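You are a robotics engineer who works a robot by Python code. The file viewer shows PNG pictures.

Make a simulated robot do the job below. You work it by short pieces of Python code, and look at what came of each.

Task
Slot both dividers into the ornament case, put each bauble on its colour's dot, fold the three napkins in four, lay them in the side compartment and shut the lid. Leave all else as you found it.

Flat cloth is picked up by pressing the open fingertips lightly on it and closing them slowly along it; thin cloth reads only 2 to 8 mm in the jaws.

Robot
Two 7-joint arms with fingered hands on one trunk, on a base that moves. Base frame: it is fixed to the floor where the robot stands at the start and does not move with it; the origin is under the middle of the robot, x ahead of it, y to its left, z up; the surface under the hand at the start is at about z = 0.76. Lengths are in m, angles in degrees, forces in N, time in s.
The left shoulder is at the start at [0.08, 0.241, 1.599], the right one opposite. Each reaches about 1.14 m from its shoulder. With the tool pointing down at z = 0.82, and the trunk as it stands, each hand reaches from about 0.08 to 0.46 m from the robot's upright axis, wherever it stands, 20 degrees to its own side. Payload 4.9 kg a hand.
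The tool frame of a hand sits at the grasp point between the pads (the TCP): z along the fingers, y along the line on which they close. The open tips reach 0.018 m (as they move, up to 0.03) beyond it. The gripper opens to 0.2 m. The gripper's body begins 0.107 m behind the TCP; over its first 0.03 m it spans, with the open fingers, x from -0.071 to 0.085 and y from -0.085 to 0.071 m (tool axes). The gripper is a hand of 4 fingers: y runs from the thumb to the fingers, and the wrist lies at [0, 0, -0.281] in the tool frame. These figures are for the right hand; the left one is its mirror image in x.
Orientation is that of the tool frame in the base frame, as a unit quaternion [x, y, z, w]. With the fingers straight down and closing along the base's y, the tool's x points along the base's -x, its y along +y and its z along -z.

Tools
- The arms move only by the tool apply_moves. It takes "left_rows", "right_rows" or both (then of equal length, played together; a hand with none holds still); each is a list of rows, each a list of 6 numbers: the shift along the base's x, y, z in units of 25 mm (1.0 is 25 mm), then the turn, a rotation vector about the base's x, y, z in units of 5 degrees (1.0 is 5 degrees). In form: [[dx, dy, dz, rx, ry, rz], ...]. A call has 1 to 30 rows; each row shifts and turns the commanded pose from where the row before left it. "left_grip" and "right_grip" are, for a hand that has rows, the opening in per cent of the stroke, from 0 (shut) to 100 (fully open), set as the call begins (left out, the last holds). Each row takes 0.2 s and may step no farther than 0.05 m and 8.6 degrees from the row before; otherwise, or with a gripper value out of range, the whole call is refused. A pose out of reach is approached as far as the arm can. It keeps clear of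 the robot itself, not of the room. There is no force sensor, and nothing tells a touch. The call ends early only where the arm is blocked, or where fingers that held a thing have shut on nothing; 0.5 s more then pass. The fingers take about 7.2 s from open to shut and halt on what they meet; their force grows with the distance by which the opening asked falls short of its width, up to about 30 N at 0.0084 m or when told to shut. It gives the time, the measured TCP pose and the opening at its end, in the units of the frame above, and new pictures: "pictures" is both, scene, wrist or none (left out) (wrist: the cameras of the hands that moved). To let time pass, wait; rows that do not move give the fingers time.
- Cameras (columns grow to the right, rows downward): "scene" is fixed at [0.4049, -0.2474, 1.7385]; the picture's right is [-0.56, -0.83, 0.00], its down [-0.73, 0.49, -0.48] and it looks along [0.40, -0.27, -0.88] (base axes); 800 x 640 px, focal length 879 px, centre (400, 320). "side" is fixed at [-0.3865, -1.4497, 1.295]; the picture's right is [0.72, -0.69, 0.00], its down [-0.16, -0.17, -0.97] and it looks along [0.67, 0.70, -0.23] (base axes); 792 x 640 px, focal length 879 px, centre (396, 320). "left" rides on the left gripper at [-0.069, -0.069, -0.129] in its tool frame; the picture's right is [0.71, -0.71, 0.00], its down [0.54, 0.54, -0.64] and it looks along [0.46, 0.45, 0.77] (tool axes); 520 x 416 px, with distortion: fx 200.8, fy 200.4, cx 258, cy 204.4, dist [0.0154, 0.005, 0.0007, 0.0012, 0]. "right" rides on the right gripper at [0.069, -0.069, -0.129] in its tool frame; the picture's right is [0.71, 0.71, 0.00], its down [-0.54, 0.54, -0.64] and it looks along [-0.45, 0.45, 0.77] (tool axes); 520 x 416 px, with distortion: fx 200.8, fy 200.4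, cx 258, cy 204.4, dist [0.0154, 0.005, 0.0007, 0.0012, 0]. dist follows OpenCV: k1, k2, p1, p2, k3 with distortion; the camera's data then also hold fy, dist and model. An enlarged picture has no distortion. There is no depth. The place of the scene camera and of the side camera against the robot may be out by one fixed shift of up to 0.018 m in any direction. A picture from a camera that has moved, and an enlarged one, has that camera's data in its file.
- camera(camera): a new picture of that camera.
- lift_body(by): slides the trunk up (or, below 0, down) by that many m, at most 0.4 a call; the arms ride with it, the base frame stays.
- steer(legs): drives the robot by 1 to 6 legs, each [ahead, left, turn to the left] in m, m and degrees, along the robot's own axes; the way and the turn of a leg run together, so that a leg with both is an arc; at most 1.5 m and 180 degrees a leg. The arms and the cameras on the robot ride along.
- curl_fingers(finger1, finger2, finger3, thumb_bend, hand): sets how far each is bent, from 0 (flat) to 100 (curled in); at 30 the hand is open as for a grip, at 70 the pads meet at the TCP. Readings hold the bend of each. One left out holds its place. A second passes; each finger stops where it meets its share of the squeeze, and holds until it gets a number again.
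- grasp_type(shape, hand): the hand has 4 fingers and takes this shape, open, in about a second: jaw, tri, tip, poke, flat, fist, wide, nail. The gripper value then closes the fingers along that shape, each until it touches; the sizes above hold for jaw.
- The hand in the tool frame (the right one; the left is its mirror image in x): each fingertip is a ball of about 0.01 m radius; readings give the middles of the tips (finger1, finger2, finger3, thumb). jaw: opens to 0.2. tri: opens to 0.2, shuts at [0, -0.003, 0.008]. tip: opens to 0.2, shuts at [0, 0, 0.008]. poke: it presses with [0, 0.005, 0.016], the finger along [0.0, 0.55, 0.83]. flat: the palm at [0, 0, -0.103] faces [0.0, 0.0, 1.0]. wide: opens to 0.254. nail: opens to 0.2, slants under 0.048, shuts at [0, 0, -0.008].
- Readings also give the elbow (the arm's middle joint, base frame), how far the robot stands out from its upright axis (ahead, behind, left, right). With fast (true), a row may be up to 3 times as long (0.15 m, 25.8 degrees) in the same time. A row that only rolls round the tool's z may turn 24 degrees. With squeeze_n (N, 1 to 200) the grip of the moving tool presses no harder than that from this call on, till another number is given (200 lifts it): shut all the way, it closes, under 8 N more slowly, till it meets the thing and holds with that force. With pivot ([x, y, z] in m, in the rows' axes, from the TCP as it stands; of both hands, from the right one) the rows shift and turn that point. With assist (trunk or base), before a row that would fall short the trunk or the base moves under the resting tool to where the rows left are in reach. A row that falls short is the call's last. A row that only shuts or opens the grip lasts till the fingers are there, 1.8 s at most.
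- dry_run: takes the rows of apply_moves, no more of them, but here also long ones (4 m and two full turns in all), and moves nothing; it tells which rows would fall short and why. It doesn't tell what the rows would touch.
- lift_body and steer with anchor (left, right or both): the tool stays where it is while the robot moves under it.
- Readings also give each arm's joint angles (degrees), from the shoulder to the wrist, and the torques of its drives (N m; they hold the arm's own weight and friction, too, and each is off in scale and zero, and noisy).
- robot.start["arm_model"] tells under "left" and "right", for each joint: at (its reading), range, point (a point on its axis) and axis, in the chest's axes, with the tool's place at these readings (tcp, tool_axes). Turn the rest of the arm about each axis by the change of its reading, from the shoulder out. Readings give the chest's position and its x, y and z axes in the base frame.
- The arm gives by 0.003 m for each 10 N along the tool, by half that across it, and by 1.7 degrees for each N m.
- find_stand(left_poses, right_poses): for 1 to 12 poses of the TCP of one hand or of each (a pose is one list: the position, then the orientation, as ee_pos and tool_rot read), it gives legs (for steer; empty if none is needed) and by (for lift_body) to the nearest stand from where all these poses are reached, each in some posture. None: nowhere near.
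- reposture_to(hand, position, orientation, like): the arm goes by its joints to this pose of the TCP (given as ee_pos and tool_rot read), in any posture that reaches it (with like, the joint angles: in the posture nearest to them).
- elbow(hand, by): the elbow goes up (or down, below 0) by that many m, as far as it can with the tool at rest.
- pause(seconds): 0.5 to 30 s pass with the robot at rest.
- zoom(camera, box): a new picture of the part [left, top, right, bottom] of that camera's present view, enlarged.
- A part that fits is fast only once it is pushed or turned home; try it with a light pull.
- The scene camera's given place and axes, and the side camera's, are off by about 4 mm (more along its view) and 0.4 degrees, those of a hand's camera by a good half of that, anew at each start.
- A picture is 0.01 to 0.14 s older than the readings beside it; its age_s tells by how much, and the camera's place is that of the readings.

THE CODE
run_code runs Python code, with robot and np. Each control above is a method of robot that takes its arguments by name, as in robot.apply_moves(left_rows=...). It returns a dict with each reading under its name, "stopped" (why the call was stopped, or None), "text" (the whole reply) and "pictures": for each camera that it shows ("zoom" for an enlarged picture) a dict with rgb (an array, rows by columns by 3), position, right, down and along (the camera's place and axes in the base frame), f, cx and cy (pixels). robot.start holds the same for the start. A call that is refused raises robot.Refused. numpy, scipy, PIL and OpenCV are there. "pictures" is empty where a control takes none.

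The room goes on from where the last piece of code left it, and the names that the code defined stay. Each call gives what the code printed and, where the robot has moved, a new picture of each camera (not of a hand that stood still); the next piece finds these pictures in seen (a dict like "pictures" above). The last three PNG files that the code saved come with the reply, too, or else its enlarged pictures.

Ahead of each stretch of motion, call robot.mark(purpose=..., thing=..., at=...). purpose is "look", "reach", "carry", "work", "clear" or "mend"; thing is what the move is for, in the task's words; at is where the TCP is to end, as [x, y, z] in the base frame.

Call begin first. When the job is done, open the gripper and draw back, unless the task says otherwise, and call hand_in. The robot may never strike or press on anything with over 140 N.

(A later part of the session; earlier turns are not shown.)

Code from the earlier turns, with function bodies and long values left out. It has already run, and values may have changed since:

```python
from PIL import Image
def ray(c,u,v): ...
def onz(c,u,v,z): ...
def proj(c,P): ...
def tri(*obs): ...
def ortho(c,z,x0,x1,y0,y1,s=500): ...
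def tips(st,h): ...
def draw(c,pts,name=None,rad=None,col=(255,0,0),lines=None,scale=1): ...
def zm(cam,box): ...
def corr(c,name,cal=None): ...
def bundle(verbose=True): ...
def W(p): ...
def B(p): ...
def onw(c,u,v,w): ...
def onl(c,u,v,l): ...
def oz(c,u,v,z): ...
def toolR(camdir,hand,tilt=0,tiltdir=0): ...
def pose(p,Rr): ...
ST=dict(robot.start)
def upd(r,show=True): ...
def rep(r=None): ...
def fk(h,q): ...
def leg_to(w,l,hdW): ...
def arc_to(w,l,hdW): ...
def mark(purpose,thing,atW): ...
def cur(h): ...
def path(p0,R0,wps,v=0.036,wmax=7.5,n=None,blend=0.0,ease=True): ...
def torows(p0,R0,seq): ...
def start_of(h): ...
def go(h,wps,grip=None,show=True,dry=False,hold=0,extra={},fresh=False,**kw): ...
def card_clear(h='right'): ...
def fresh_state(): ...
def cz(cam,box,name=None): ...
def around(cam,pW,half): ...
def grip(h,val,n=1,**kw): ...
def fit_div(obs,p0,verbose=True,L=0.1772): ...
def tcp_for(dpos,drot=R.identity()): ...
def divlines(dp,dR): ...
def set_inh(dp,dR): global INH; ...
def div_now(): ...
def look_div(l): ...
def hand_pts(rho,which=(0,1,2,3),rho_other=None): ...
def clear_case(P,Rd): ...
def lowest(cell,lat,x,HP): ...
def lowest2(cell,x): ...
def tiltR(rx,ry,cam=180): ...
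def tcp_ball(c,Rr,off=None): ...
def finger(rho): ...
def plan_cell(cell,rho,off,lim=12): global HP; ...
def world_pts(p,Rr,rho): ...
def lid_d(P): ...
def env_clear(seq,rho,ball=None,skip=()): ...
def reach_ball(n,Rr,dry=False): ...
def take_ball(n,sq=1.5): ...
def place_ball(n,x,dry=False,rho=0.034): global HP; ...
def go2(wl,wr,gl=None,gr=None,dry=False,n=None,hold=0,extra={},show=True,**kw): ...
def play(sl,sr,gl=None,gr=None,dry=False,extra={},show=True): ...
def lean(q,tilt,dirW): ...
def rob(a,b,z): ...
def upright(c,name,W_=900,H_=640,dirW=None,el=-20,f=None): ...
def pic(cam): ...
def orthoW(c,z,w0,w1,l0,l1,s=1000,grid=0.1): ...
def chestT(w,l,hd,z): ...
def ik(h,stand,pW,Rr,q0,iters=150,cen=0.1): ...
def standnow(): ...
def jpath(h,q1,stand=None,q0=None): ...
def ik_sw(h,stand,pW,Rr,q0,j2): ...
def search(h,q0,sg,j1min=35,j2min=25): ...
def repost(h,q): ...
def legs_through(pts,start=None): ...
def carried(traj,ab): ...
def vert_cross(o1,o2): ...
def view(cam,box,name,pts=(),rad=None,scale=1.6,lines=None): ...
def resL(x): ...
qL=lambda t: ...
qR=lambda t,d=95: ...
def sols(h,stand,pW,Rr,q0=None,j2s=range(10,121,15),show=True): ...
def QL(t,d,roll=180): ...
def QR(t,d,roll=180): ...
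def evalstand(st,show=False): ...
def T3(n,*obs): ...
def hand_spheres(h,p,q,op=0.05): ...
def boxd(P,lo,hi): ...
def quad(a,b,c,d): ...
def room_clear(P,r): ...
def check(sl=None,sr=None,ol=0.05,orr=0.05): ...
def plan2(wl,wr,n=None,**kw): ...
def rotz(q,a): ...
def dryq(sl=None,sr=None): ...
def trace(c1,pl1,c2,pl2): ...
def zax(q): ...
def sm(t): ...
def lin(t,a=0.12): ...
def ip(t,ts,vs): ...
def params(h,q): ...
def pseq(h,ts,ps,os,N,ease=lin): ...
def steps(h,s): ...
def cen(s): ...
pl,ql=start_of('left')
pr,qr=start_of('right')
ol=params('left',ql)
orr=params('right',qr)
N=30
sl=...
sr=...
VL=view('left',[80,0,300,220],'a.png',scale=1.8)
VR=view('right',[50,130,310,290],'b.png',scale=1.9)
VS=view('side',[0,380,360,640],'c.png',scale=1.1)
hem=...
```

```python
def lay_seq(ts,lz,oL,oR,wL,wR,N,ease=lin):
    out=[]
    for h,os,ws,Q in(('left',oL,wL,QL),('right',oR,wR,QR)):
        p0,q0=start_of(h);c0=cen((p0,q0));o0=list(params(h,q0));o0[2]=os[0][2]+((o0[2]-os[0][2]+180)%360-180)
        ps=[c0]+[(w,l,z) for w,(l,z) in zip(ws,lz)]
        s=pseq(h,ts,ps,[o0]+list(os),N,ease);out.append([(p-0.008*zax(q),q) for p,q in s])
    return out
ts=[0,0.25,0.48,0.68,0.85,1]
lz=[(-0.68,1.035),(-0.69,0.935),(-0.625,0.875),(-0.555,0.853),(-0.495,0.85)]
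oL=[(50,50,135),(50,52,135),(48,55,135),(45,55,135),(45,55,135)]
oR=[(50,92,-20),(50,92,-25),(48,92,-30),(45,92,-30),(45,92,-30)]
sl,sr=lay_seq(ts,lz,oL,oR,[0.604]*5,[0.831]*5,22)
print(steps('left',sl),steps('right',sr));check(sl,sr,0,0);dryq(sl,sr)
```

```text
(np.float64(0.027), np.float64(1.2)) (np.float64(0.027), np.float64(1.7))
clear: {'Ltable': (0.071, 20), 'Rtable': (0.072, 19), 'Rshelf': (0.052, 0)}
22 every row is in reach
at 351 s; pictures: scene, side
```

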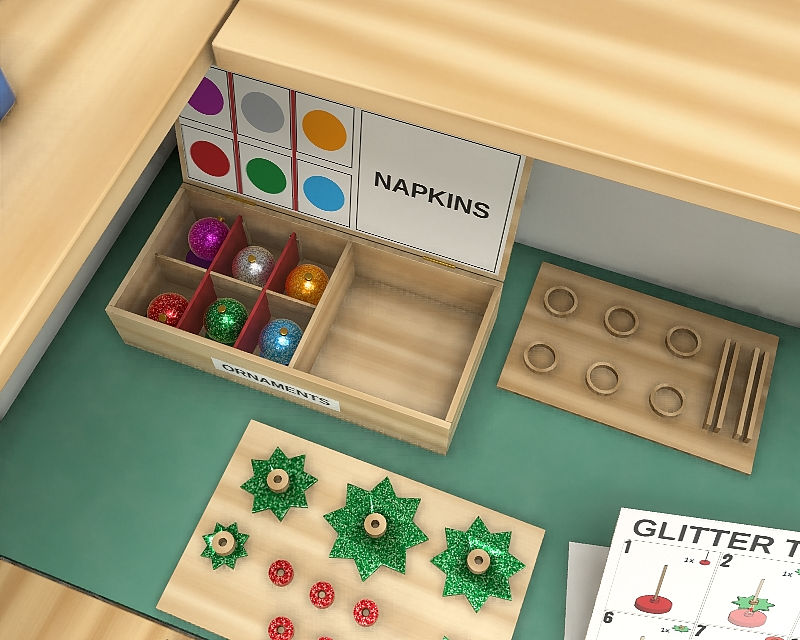

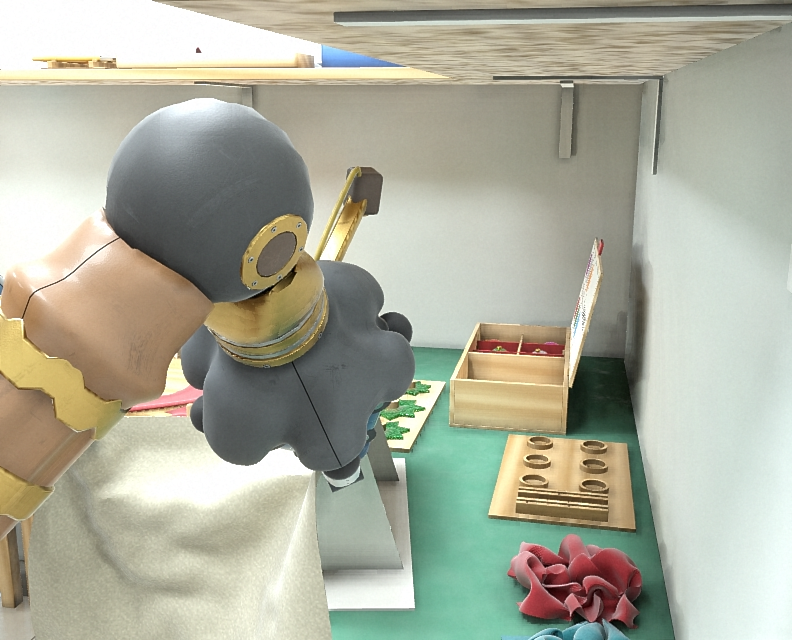

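```python
lz=[(-0.665,1.03),(-0.675,0.94),(-0.62,0.878),(-0.555,0.853),(-0.50,0.85)]
sl,sr=lay_seq(ts,lz,oL,oR,[0.612]+[0.614]*4,[0.838]+[0.841]*4,22)
mark('work','cream napkin',sr[-1][0])
play(sl,sr)
cl=pic('left');cr=pic('right')
Image.fromarray(np.hstack([orthoW(c,0.763,0.5,0.95,-0.76,-0.4,s=1400,grid=0.05) for c in(cl,cr)])).save('a.png')
```

```text
ok t 355.3 chest 1.3932
  left tcp [ 0.6112 -0.5067  0.856 ] err mm [ 0.4 -2.   0.3] rot 0.1 grip 0.0 elbow [ 0.106 -0.783  0.954] q [81.4, -9.3, -111.2, 106.7, -36.3, -73.1, -52.8]
  right tcp [ 0.842  -0.5063  0.8551] err mm [ 0.8 -0.6 -0.6] rot 0.2 grip 0.0 elbow [ 0.546 -0.988  0.996] q [21.5, 22.7, -21.1, 82.9, 41.4, -73.1, 116.3]
at 356 s; pictures: scene, right, left, side, a.png
```

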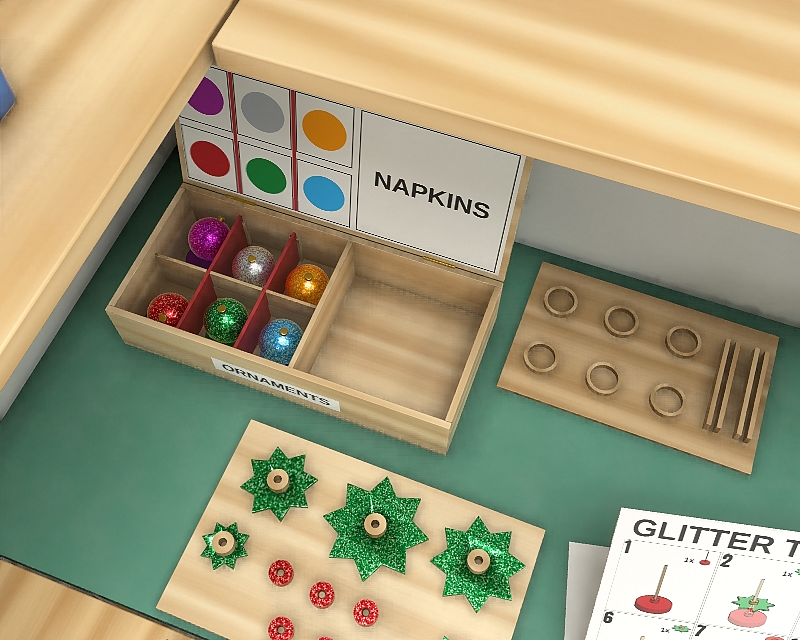

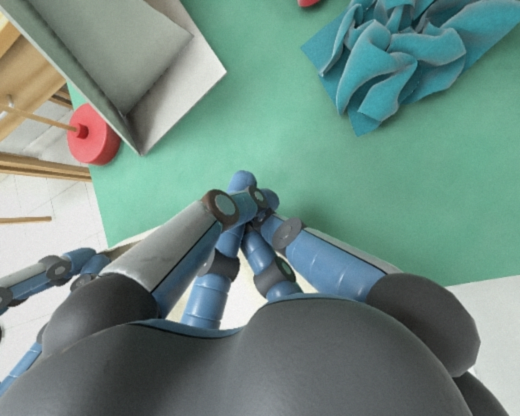

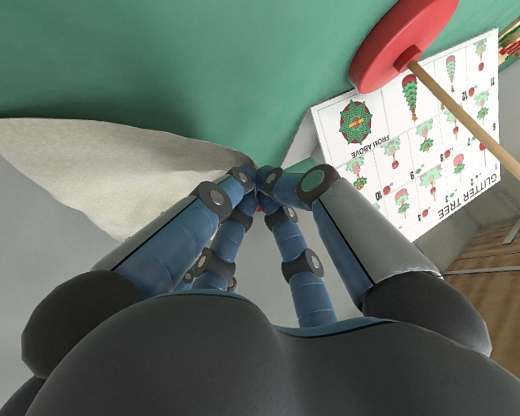

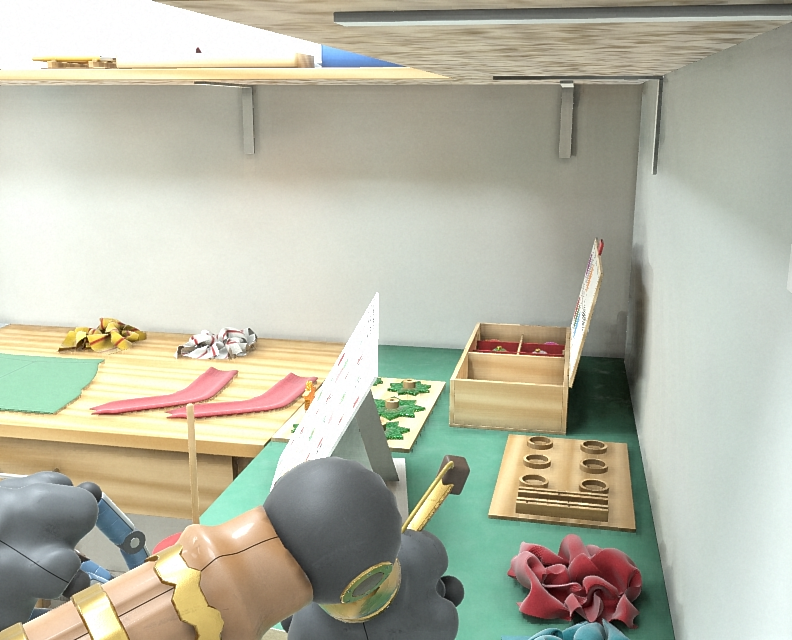

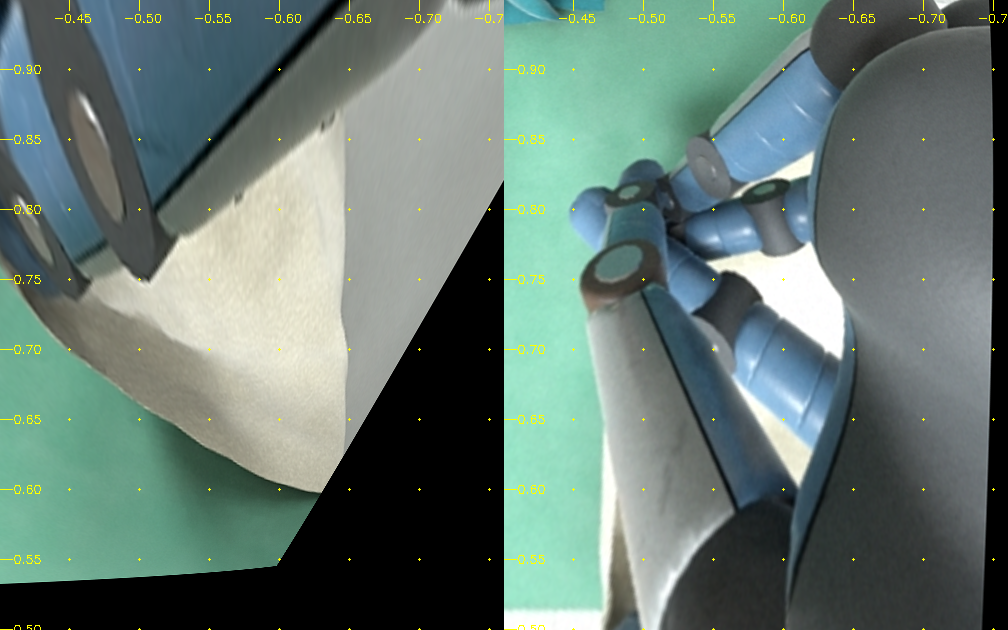

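```python
print(ST['left_fingertips'],ST['right_fingertips'],ST['right_bend'],W(cl['position']),W(cr['position']))
VL=view('left',[0,90,270,280],'a.png',scale=1.9)
VR=view('right',[170,150,350,330],'b.png',scale=1.8)
```

```text
[[-0.0091, 0.0022, 0.012], [0.0019, 0.0096, 0.011], [0.011, -0.0006, 0.0111], [0.0002, -0.0087, 0.0082]] [[-0.0158, 0.017, -0.0019], [-0.027, -0.0069, 0.0021], [-0.003, -0.0126, 0.0087], [0.0003, 0.0111, 0.0008]] [77.0, 74.0, 70.0, 87.0] [ 0.4757 -0.5806  0.8985] [ 0.8934 -0.5354  1.0077]
at 356 s; pictures: a.png, b.png
```

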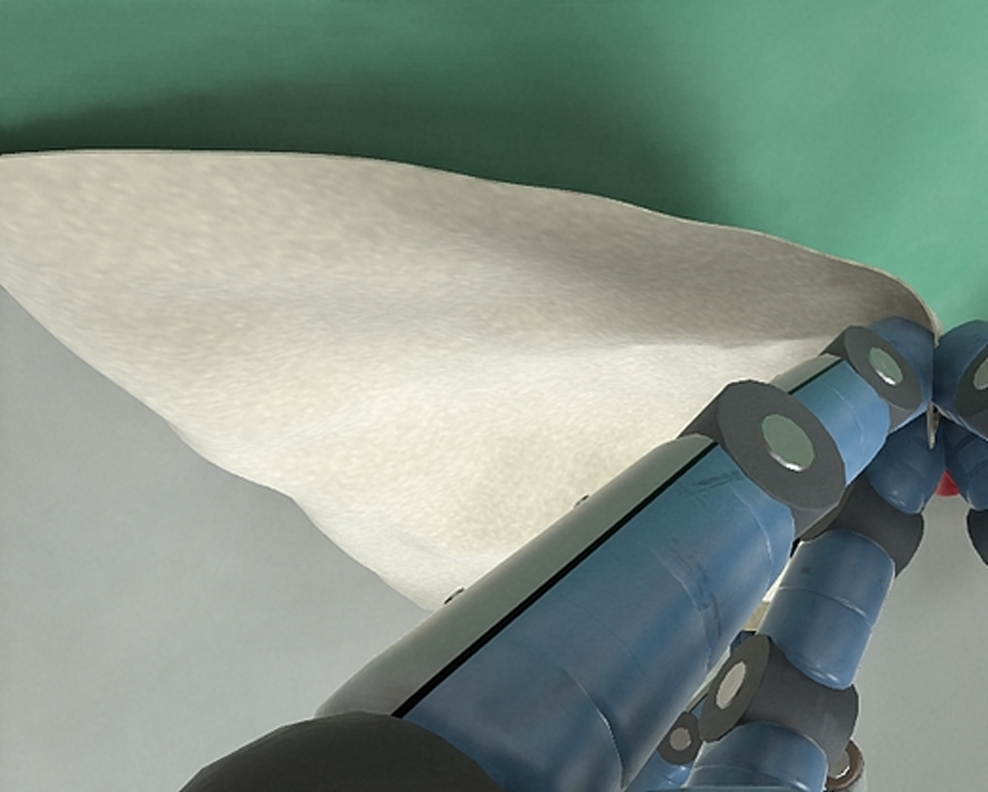

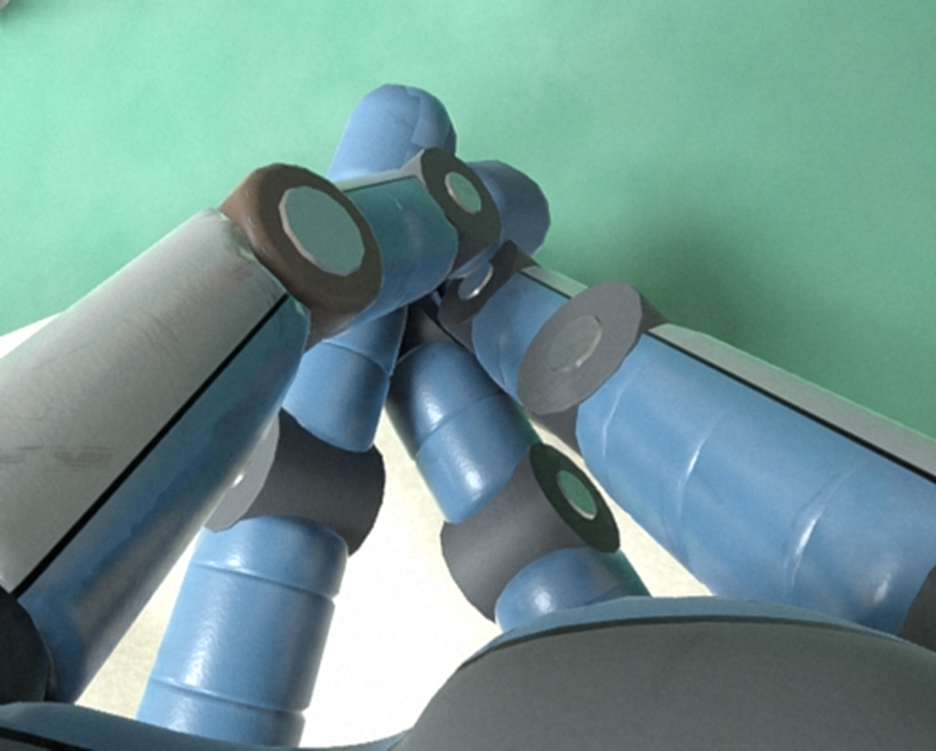

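```python
tr=W(tips(ST,'right'));print(tr.round(3))
VL=view('left',[185,190,275,290],'a.png',scale=1.6,pts=list(tr))
VR=view('right',[60,190,200,300],'b.png',scale=1.6)
VR2=view('right',[230,200,340,310],'c.png',scale=1.6,pts=[(0.855,l,0.763) for l in(-0.5,-0.55,-0.6)])
```

```text
[[ 0.832 -0.522  0.842]
 [ 0.814 -0.506  0.853]
 [ 0.835 -0.492  0.857]
 [ 0.845 -0.513  0.847]]
at 356 s; pictures: a.png, b.png, c.png
```

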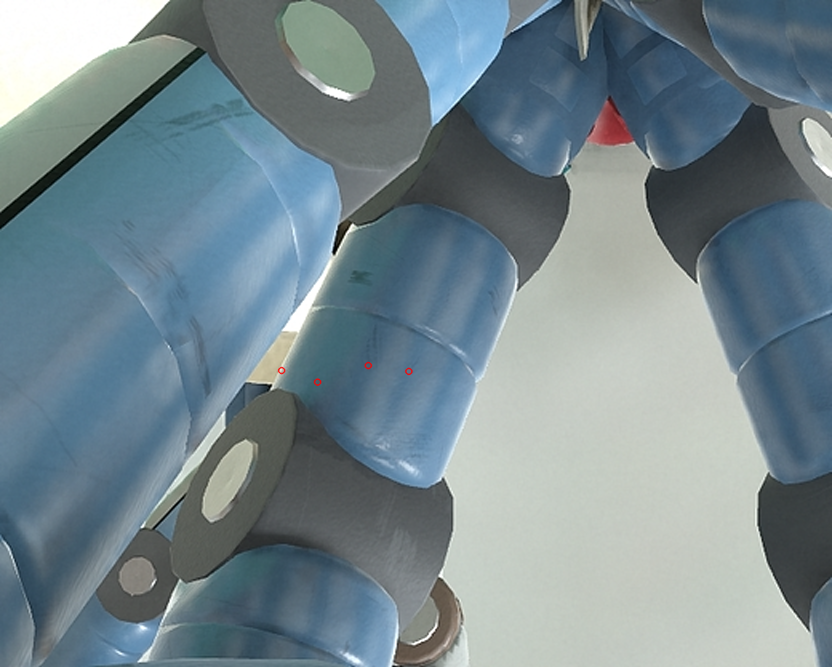

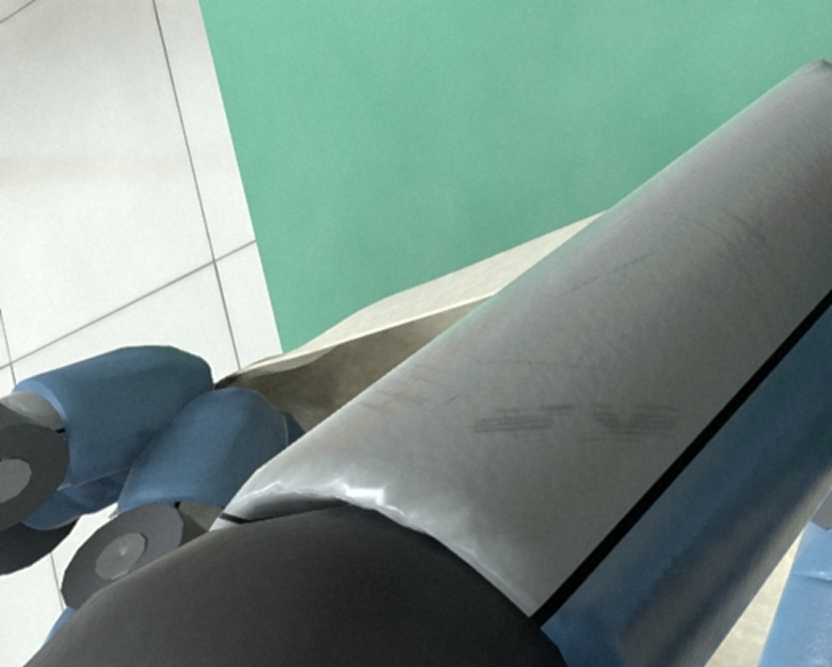

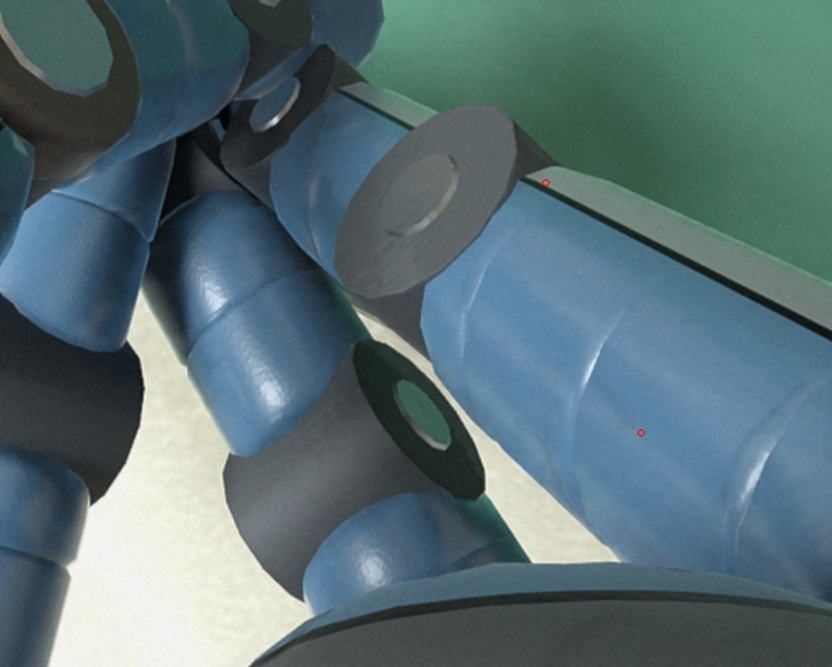

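```python
sl,sr=lay_seq([0,1],[(-0.463,0.846)],[(45,55,135)],[(45,92,-30)],[0.614],[0.843],5)
check(sl,sr,0,0)
mark('work','cream napkin',sr[-1][0])
play(sl,sr)
print(ST['right_fingertips'])
cl=pic('left');cr=pic('right')
Image.fromarray(np.hstack([orthoW(c,0.763,0.5,0.95,-0.76,-0.4,s=1400,grid=0.05) for c in(cl,cr)])).save('a.png')
VL=view('left',[0,90,270,280],'b.png',scale=1.9)
```

```text
clear: {'Ltable': (0.067, 4), 'Rtable': (0.068, 4)}
ok t 357.2 chest 1.3932
  left tcp [ 0.6111 -0.4692  0.8516] err mm [ 0.4 -1.5 -0.1] rot 0.1 grip 0.0 elbow [ 0.119 -0.786  0.957] q [85.7, -11.2, -109.6, 105.3, -34.5, -69.6, -57.9]
  right tcp [ 0.8441 -0.4695  0.8511] err mm [ 0.9 -0.9 -0.6] rot 0.2 grip 0.0 elbow [ 0.561 -0.967  1.008] q [18.2, 26.0, -21.3, 77.5, 41.5, -69.5, 117.6]
[[-0.0158, 0.017, -0.0019], [-0.027, -0.0069, 0.0021], [-0.003, -0.0126, 0.0087], [0.0003, 0.0111, 0.0008]]
at 357 s; pictures: scene, right, left, side, a.png, b.png
```

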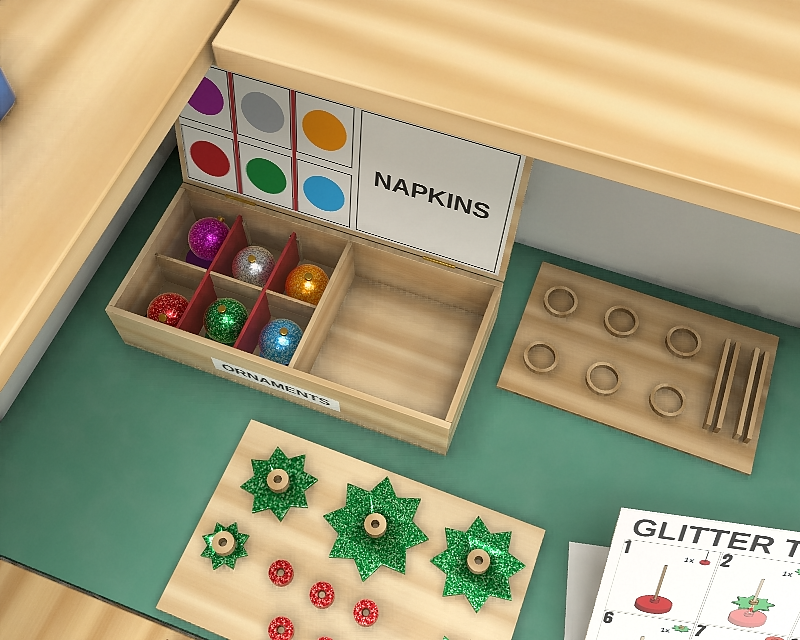

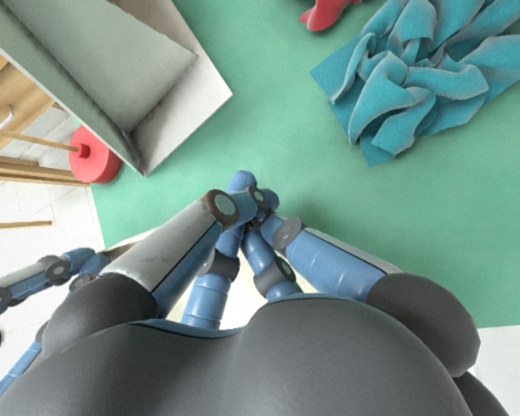

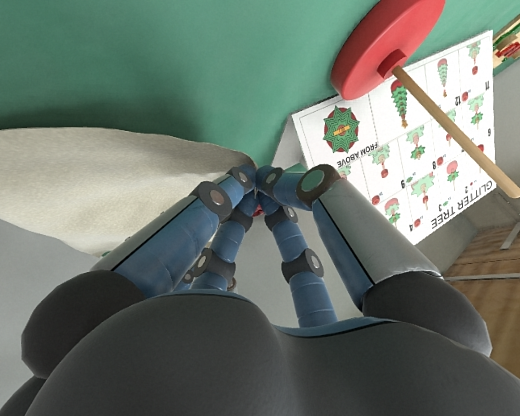

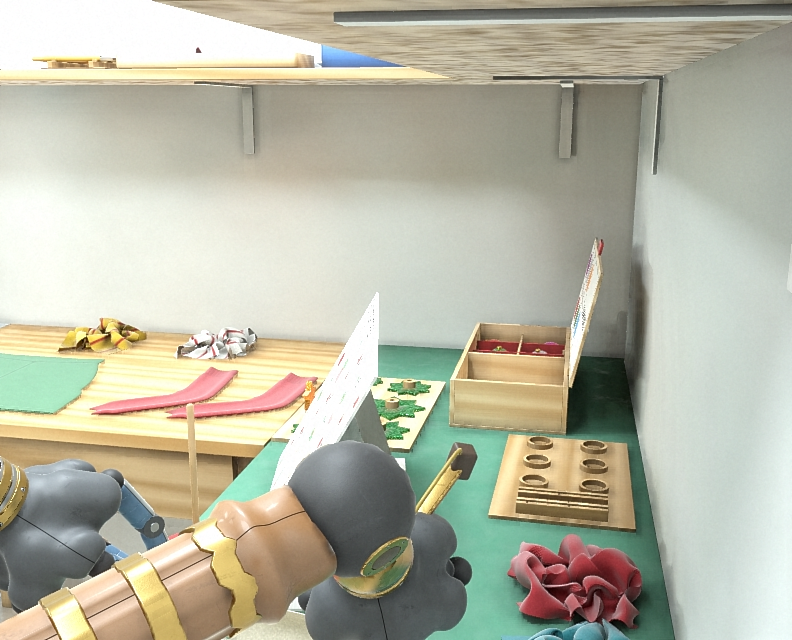

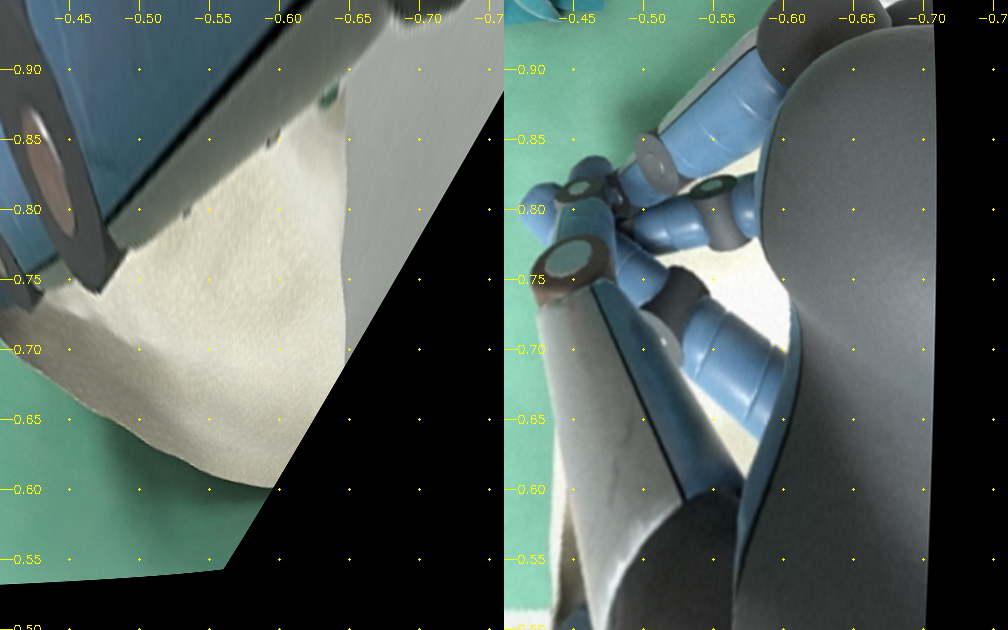

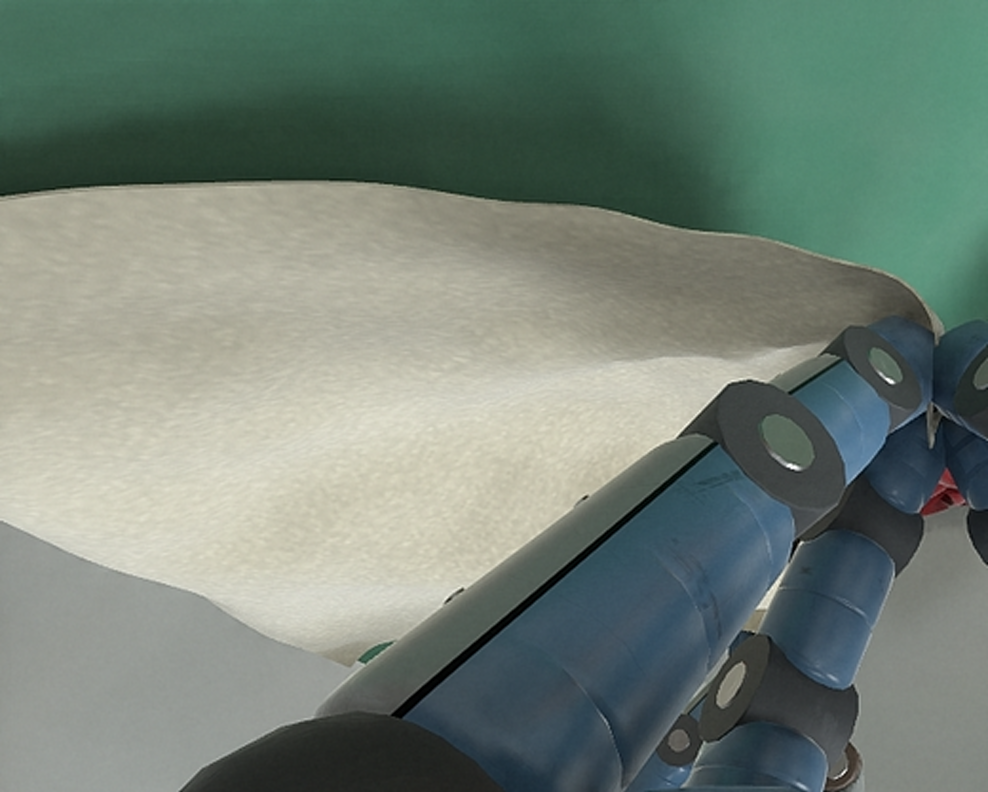

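```python
ts=[0,0.3,0.6,0.82,1];lz=[(-0.515,0.855),(-0.57,0.845),(-0.61,0.825),(-0.635,0.803)]
sl,sr=lay_seq(ts,lz,[(45,55,135)]*4,[(45,92,-30)]*4,[0.612]*4,[0.846]*4,14)
check(sl,sr,0,0)
if dryq(sl,sr):
    mark('work','cream napkin',sr[-1][0])
    play(sl,sr)
    cl=pic('left');cr=pic('right')
    Image.fromarray(np.hstack([orthoW(c,0.763,0.5,0.95,-0.76,-0.4,s=1400,grid=0.05) for c in(cl,cr)])).save('a.png')
    VL=view('left',[60,40,360,280],'b.png',scale=1.9)
    VR=view('right',[60,80,400,340],'c.png',scale=1.9)
```

```text
clear: {'Ltable': (0.025, 13), 'Rtable': (0.025, 13)}
14 every row is in reach
ok t 360.4 chest 1.3933
  left tcp [ 0.609  -0.6413  0.8085] err mm [ 0.2 -1.7 -0.2] rot 0.3 grip 0.0 elbow [ 0.081 -0.779  0.95 ] q [66.0, -5.7, -114.3, 101.3, -43.5, -78.4, -32.5]
  right tcp [ 0.8468 -0.6412  0.8084] err mm [ 0.6 -0.5 -0.3] rot 0.2 grip 0.0 elbow [ 0.49  -1.039  0.966] q [31.1, 12.6, -15.9, 89.6, 43.4, -80.0, 102.5]
at 362 s; pictures: scene, right, left, side, a.png, b.png, c.png
```

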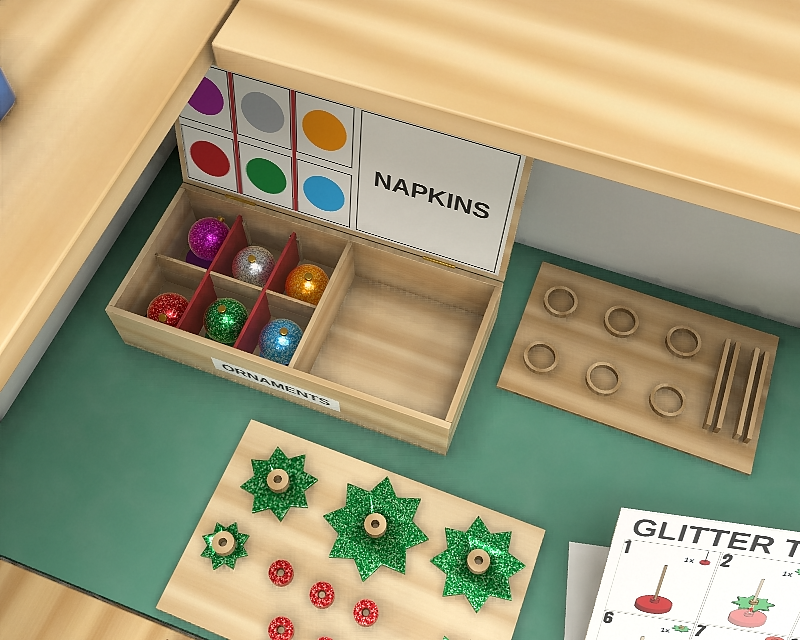

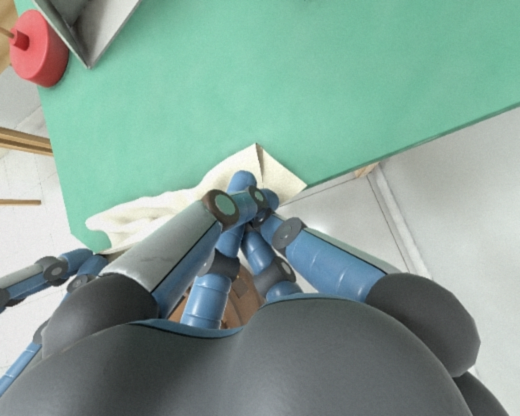

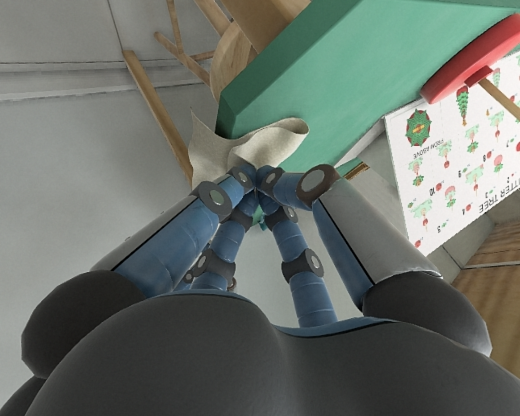

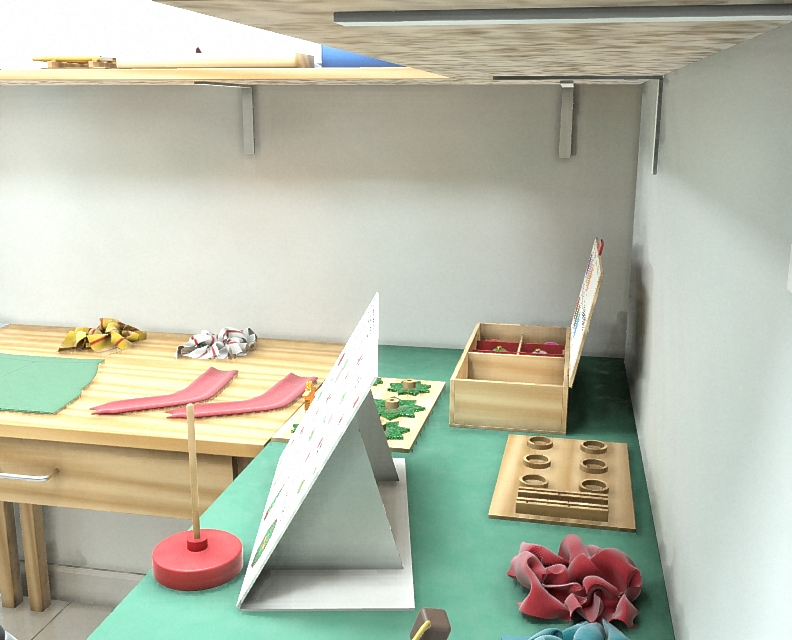

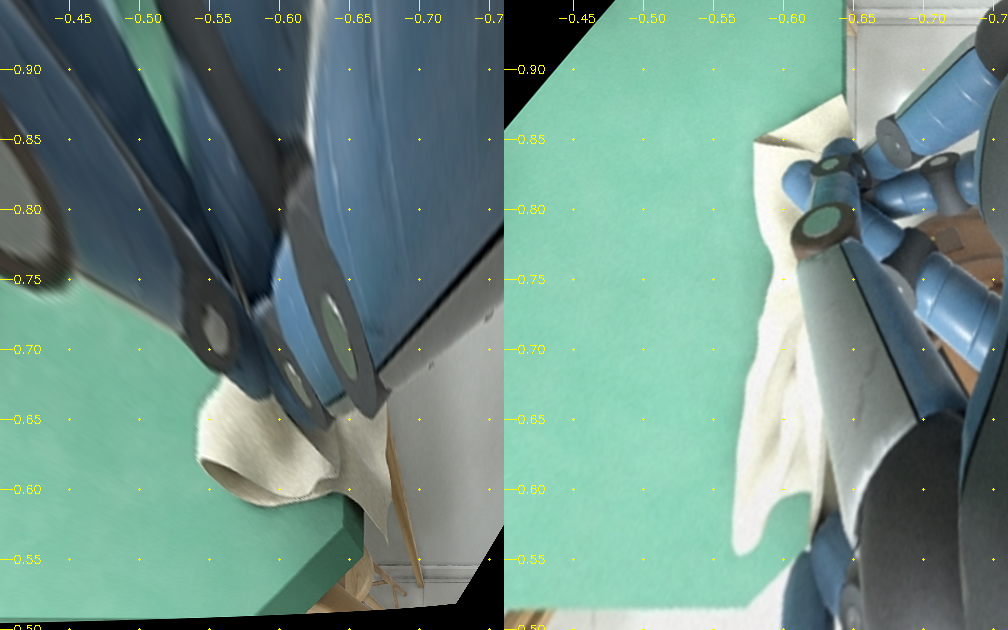

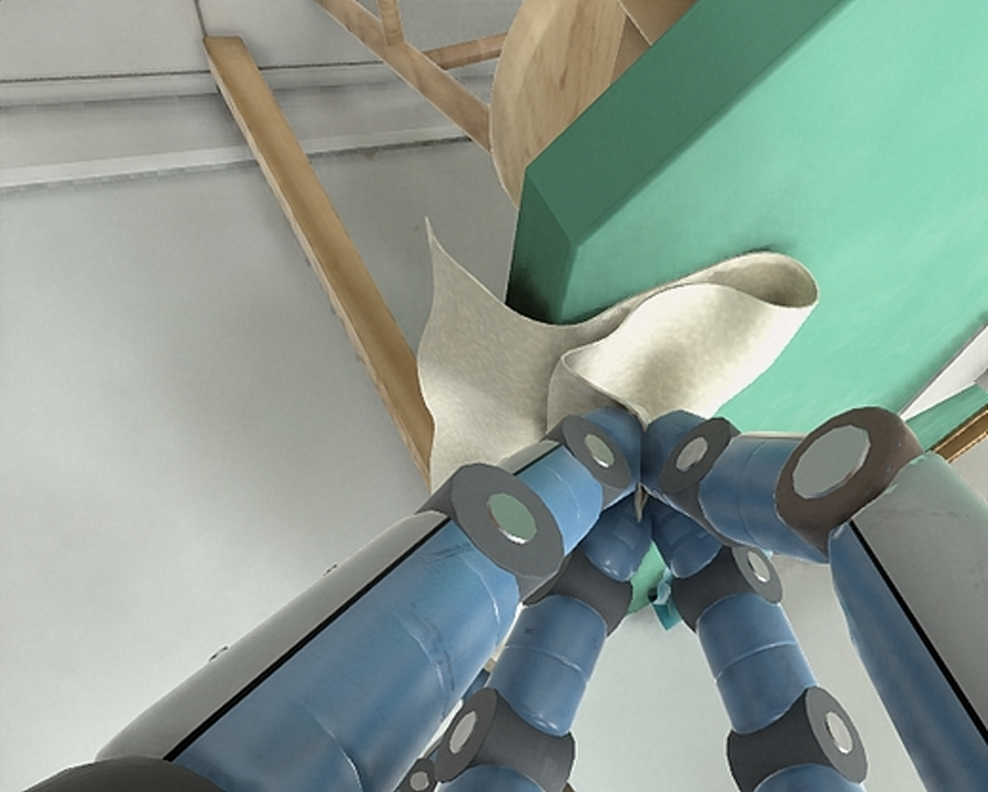

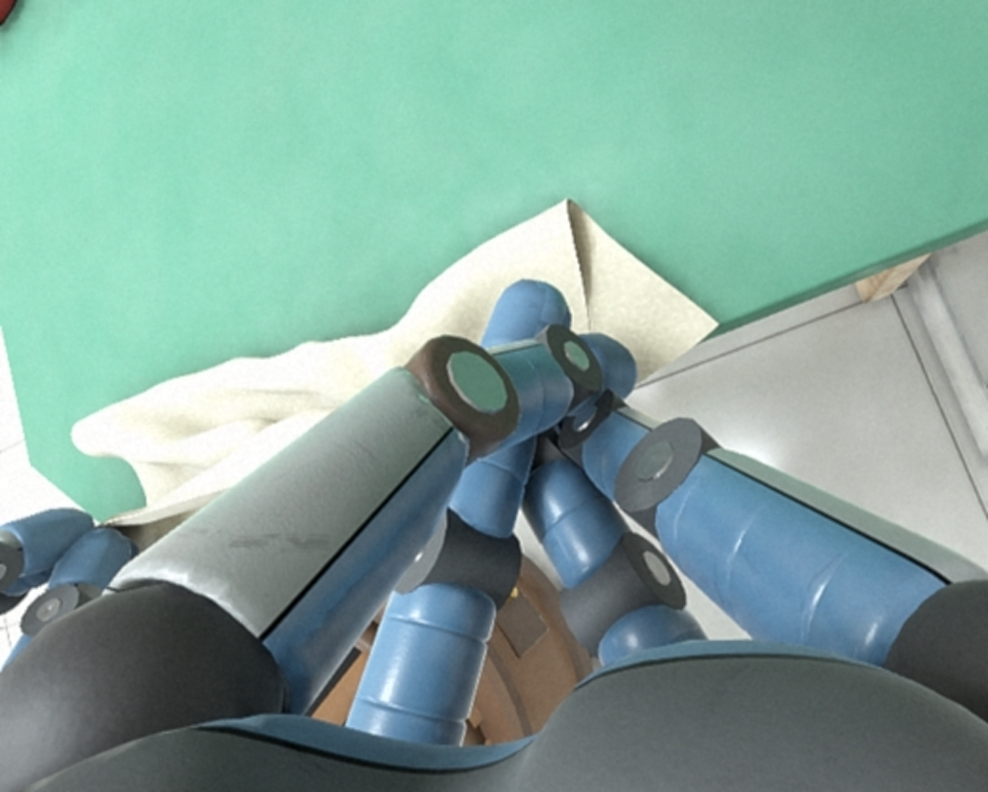

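```python
pl_=[(427,217),(445,255),(480,287),(520,315),(560,324),(600,315),(660,288),(720,262),(770,251),(805,265),(818,290),(805,307),(770,298),(710,283),(660,293),(630,315),(605,340),(565,350),(565,363),(600,390),(640,420)]
for w in(0.59,0.60):
    P=np.array([onw(VL,u,v,w) for u,v in pl_]);d=np.r_[0,np.cumsum(np.linalg.norm(np.diff(P,axis=0),axis=1))]
    print(w);print(np.c_[P[:,1:],d].round(3).T)
T3('apex',(VL,818,290),(VR,72,435))
for u,v in[(718,325),(570,200),(590,320),(640,385),(395,328),(250,357)]: print(oz(VR,u,v,0.765).round(3))
VR2=view('right',[235,130,335,230],'a.png',scale=1.6)
VL2=view('left',[170,90,320,230],'b.png',scale=1.8)
print(W(pic('right')['position']),W(pic('left')['position']))
```

```text
0.59
[[-0.664 -0.664 -0.661 -0.656 -0.649 -0.638 -0.619 -0.598 -0.581 -0.573 -0.575 -0.583 -0.591 -0.605 -0.62  -0.631 -0.641 -0.651 -0.653 -0.649 -0.644]
 [ 0.733  0.744  0.754  0.764  0.768  0.769  0.766  0.763  0.763  0.77   0.778  0.782  0.777  0.768  0.767  0.771  0.775  0.775  0.778  0.787  0.797]
 [ 0.     0.011  0.022  0.033  0.041  0.052  0.071  0.092  0.109  0.12   0.128  0.137  0.147  0.164  0.179  0.19   0.201  0.211  0.215  0.224  0.235]]
0.6
[[-0.659 -0.66  -0.656 -0.651 -0.643 -0.632 -0.611 -0.588 -0.57  -0.561 -0.563 -0.571 -0.581 -0.596 -0.612 -0.624 -0.634 -0.645 -0.647 -0.643 -0.638]
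 [ 0.723  0.735  0.746  0.756  0.761  0.762  0.758  0.755  0.755  0.763  0.772  0.776  0.77   0.761  0.76   0.764  0.769  0.769  0.772  0.782  0.792]
 [ 0.     0.012  0.024  0.035  0.045  0.056  0.077  0.1    0.119  0.13   0.139  0.149  0.16   0.178  0.194  0.207  0.218  0.229  0.233  0.243  0.255]]
apex [ 0.587  -0.5781  0.7806] [0.6 0.6] d from L 0.073 R 0.269
[ 0.883 -0.642  0.765]
[ 0.851 -0.58   0.765]
[ 0.843 -0.623  0.765]
[ 0.852 -0.651  0.765]
[ 0.766 -0.594  0.765]
[ 0.689 -0.577  0.765]
[ 0.8985 -0.6697  0.9607] [ 0.4733 -0.7156  0.8511]
at 362 s; pictures: a.png, b.png
```

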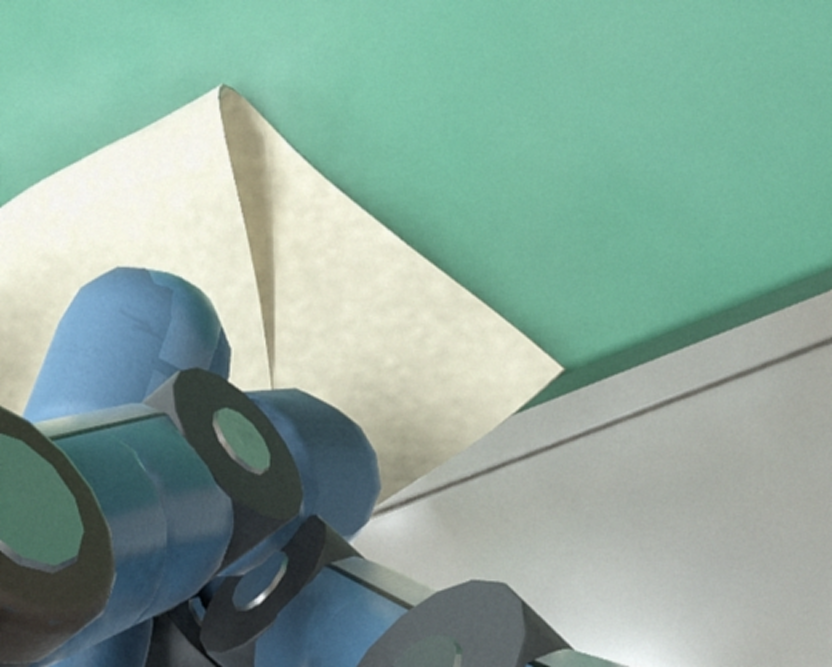

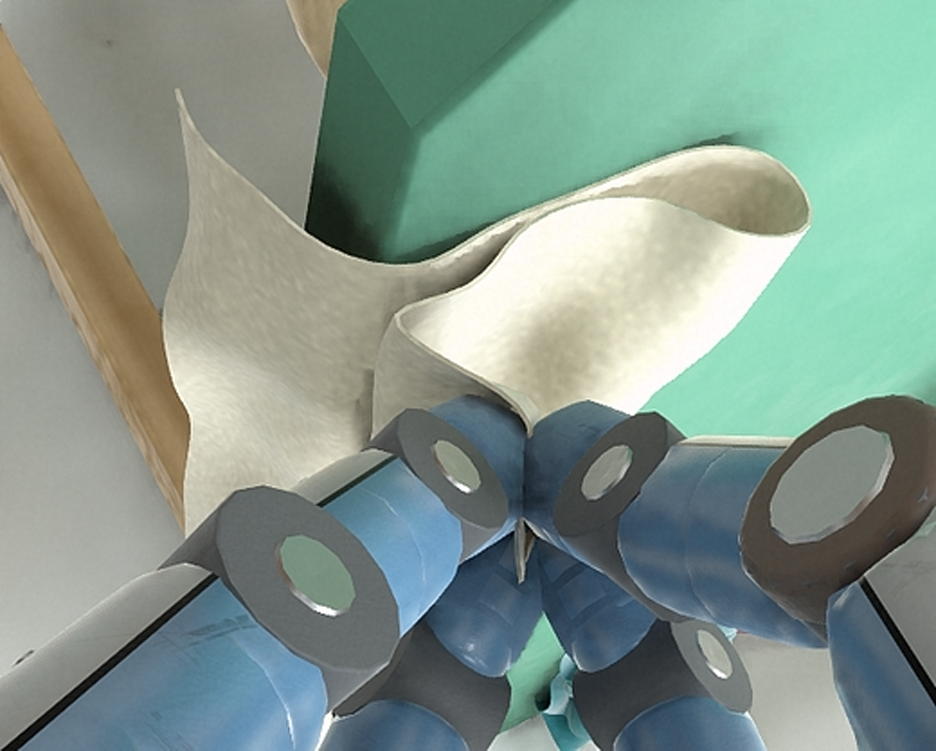

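```python
p,q=start_of('right')
tgt=p+[-0.008,-0.02,-0.012]
mark('mend','cream napkin',tgt)
go('right',[(tgt,None)],n=3)
grip('right',8,n=4,squeeze_n=10)
VR=view('right',[170,110,370,300],'a.png',scale=1.8)
VL=view('left',[150,150,300,290],'b.png',scale=1.8)
```

```text
ok t 362.7 right tcp [ 0.8391 -0.6611  0.7961] err mm [ 0.9 -0.5 -0.6] rot err [0.1  0.02 0.12] grip 0.0 elbow [ 0.474 -1.046  0.961] q [32.3, 10.3, -15.0, 90.7, 43.4, -80.6, 100.2] chest 1.3933
None t 364.4 tcp [ 0.839  -0.661   0.7963] grip 0.0163 [67.0, 67.0, 67.0, 67.0] [[0.0176, -0.0002, 0.0077], [0.0007, 0.0175, 0.0081], [-0.0177, 0.0, 0.0084], [-0.0001, -0.018, 0.0077]]
at 365 s; pictures: scene, right, side, a.png, b.png
```

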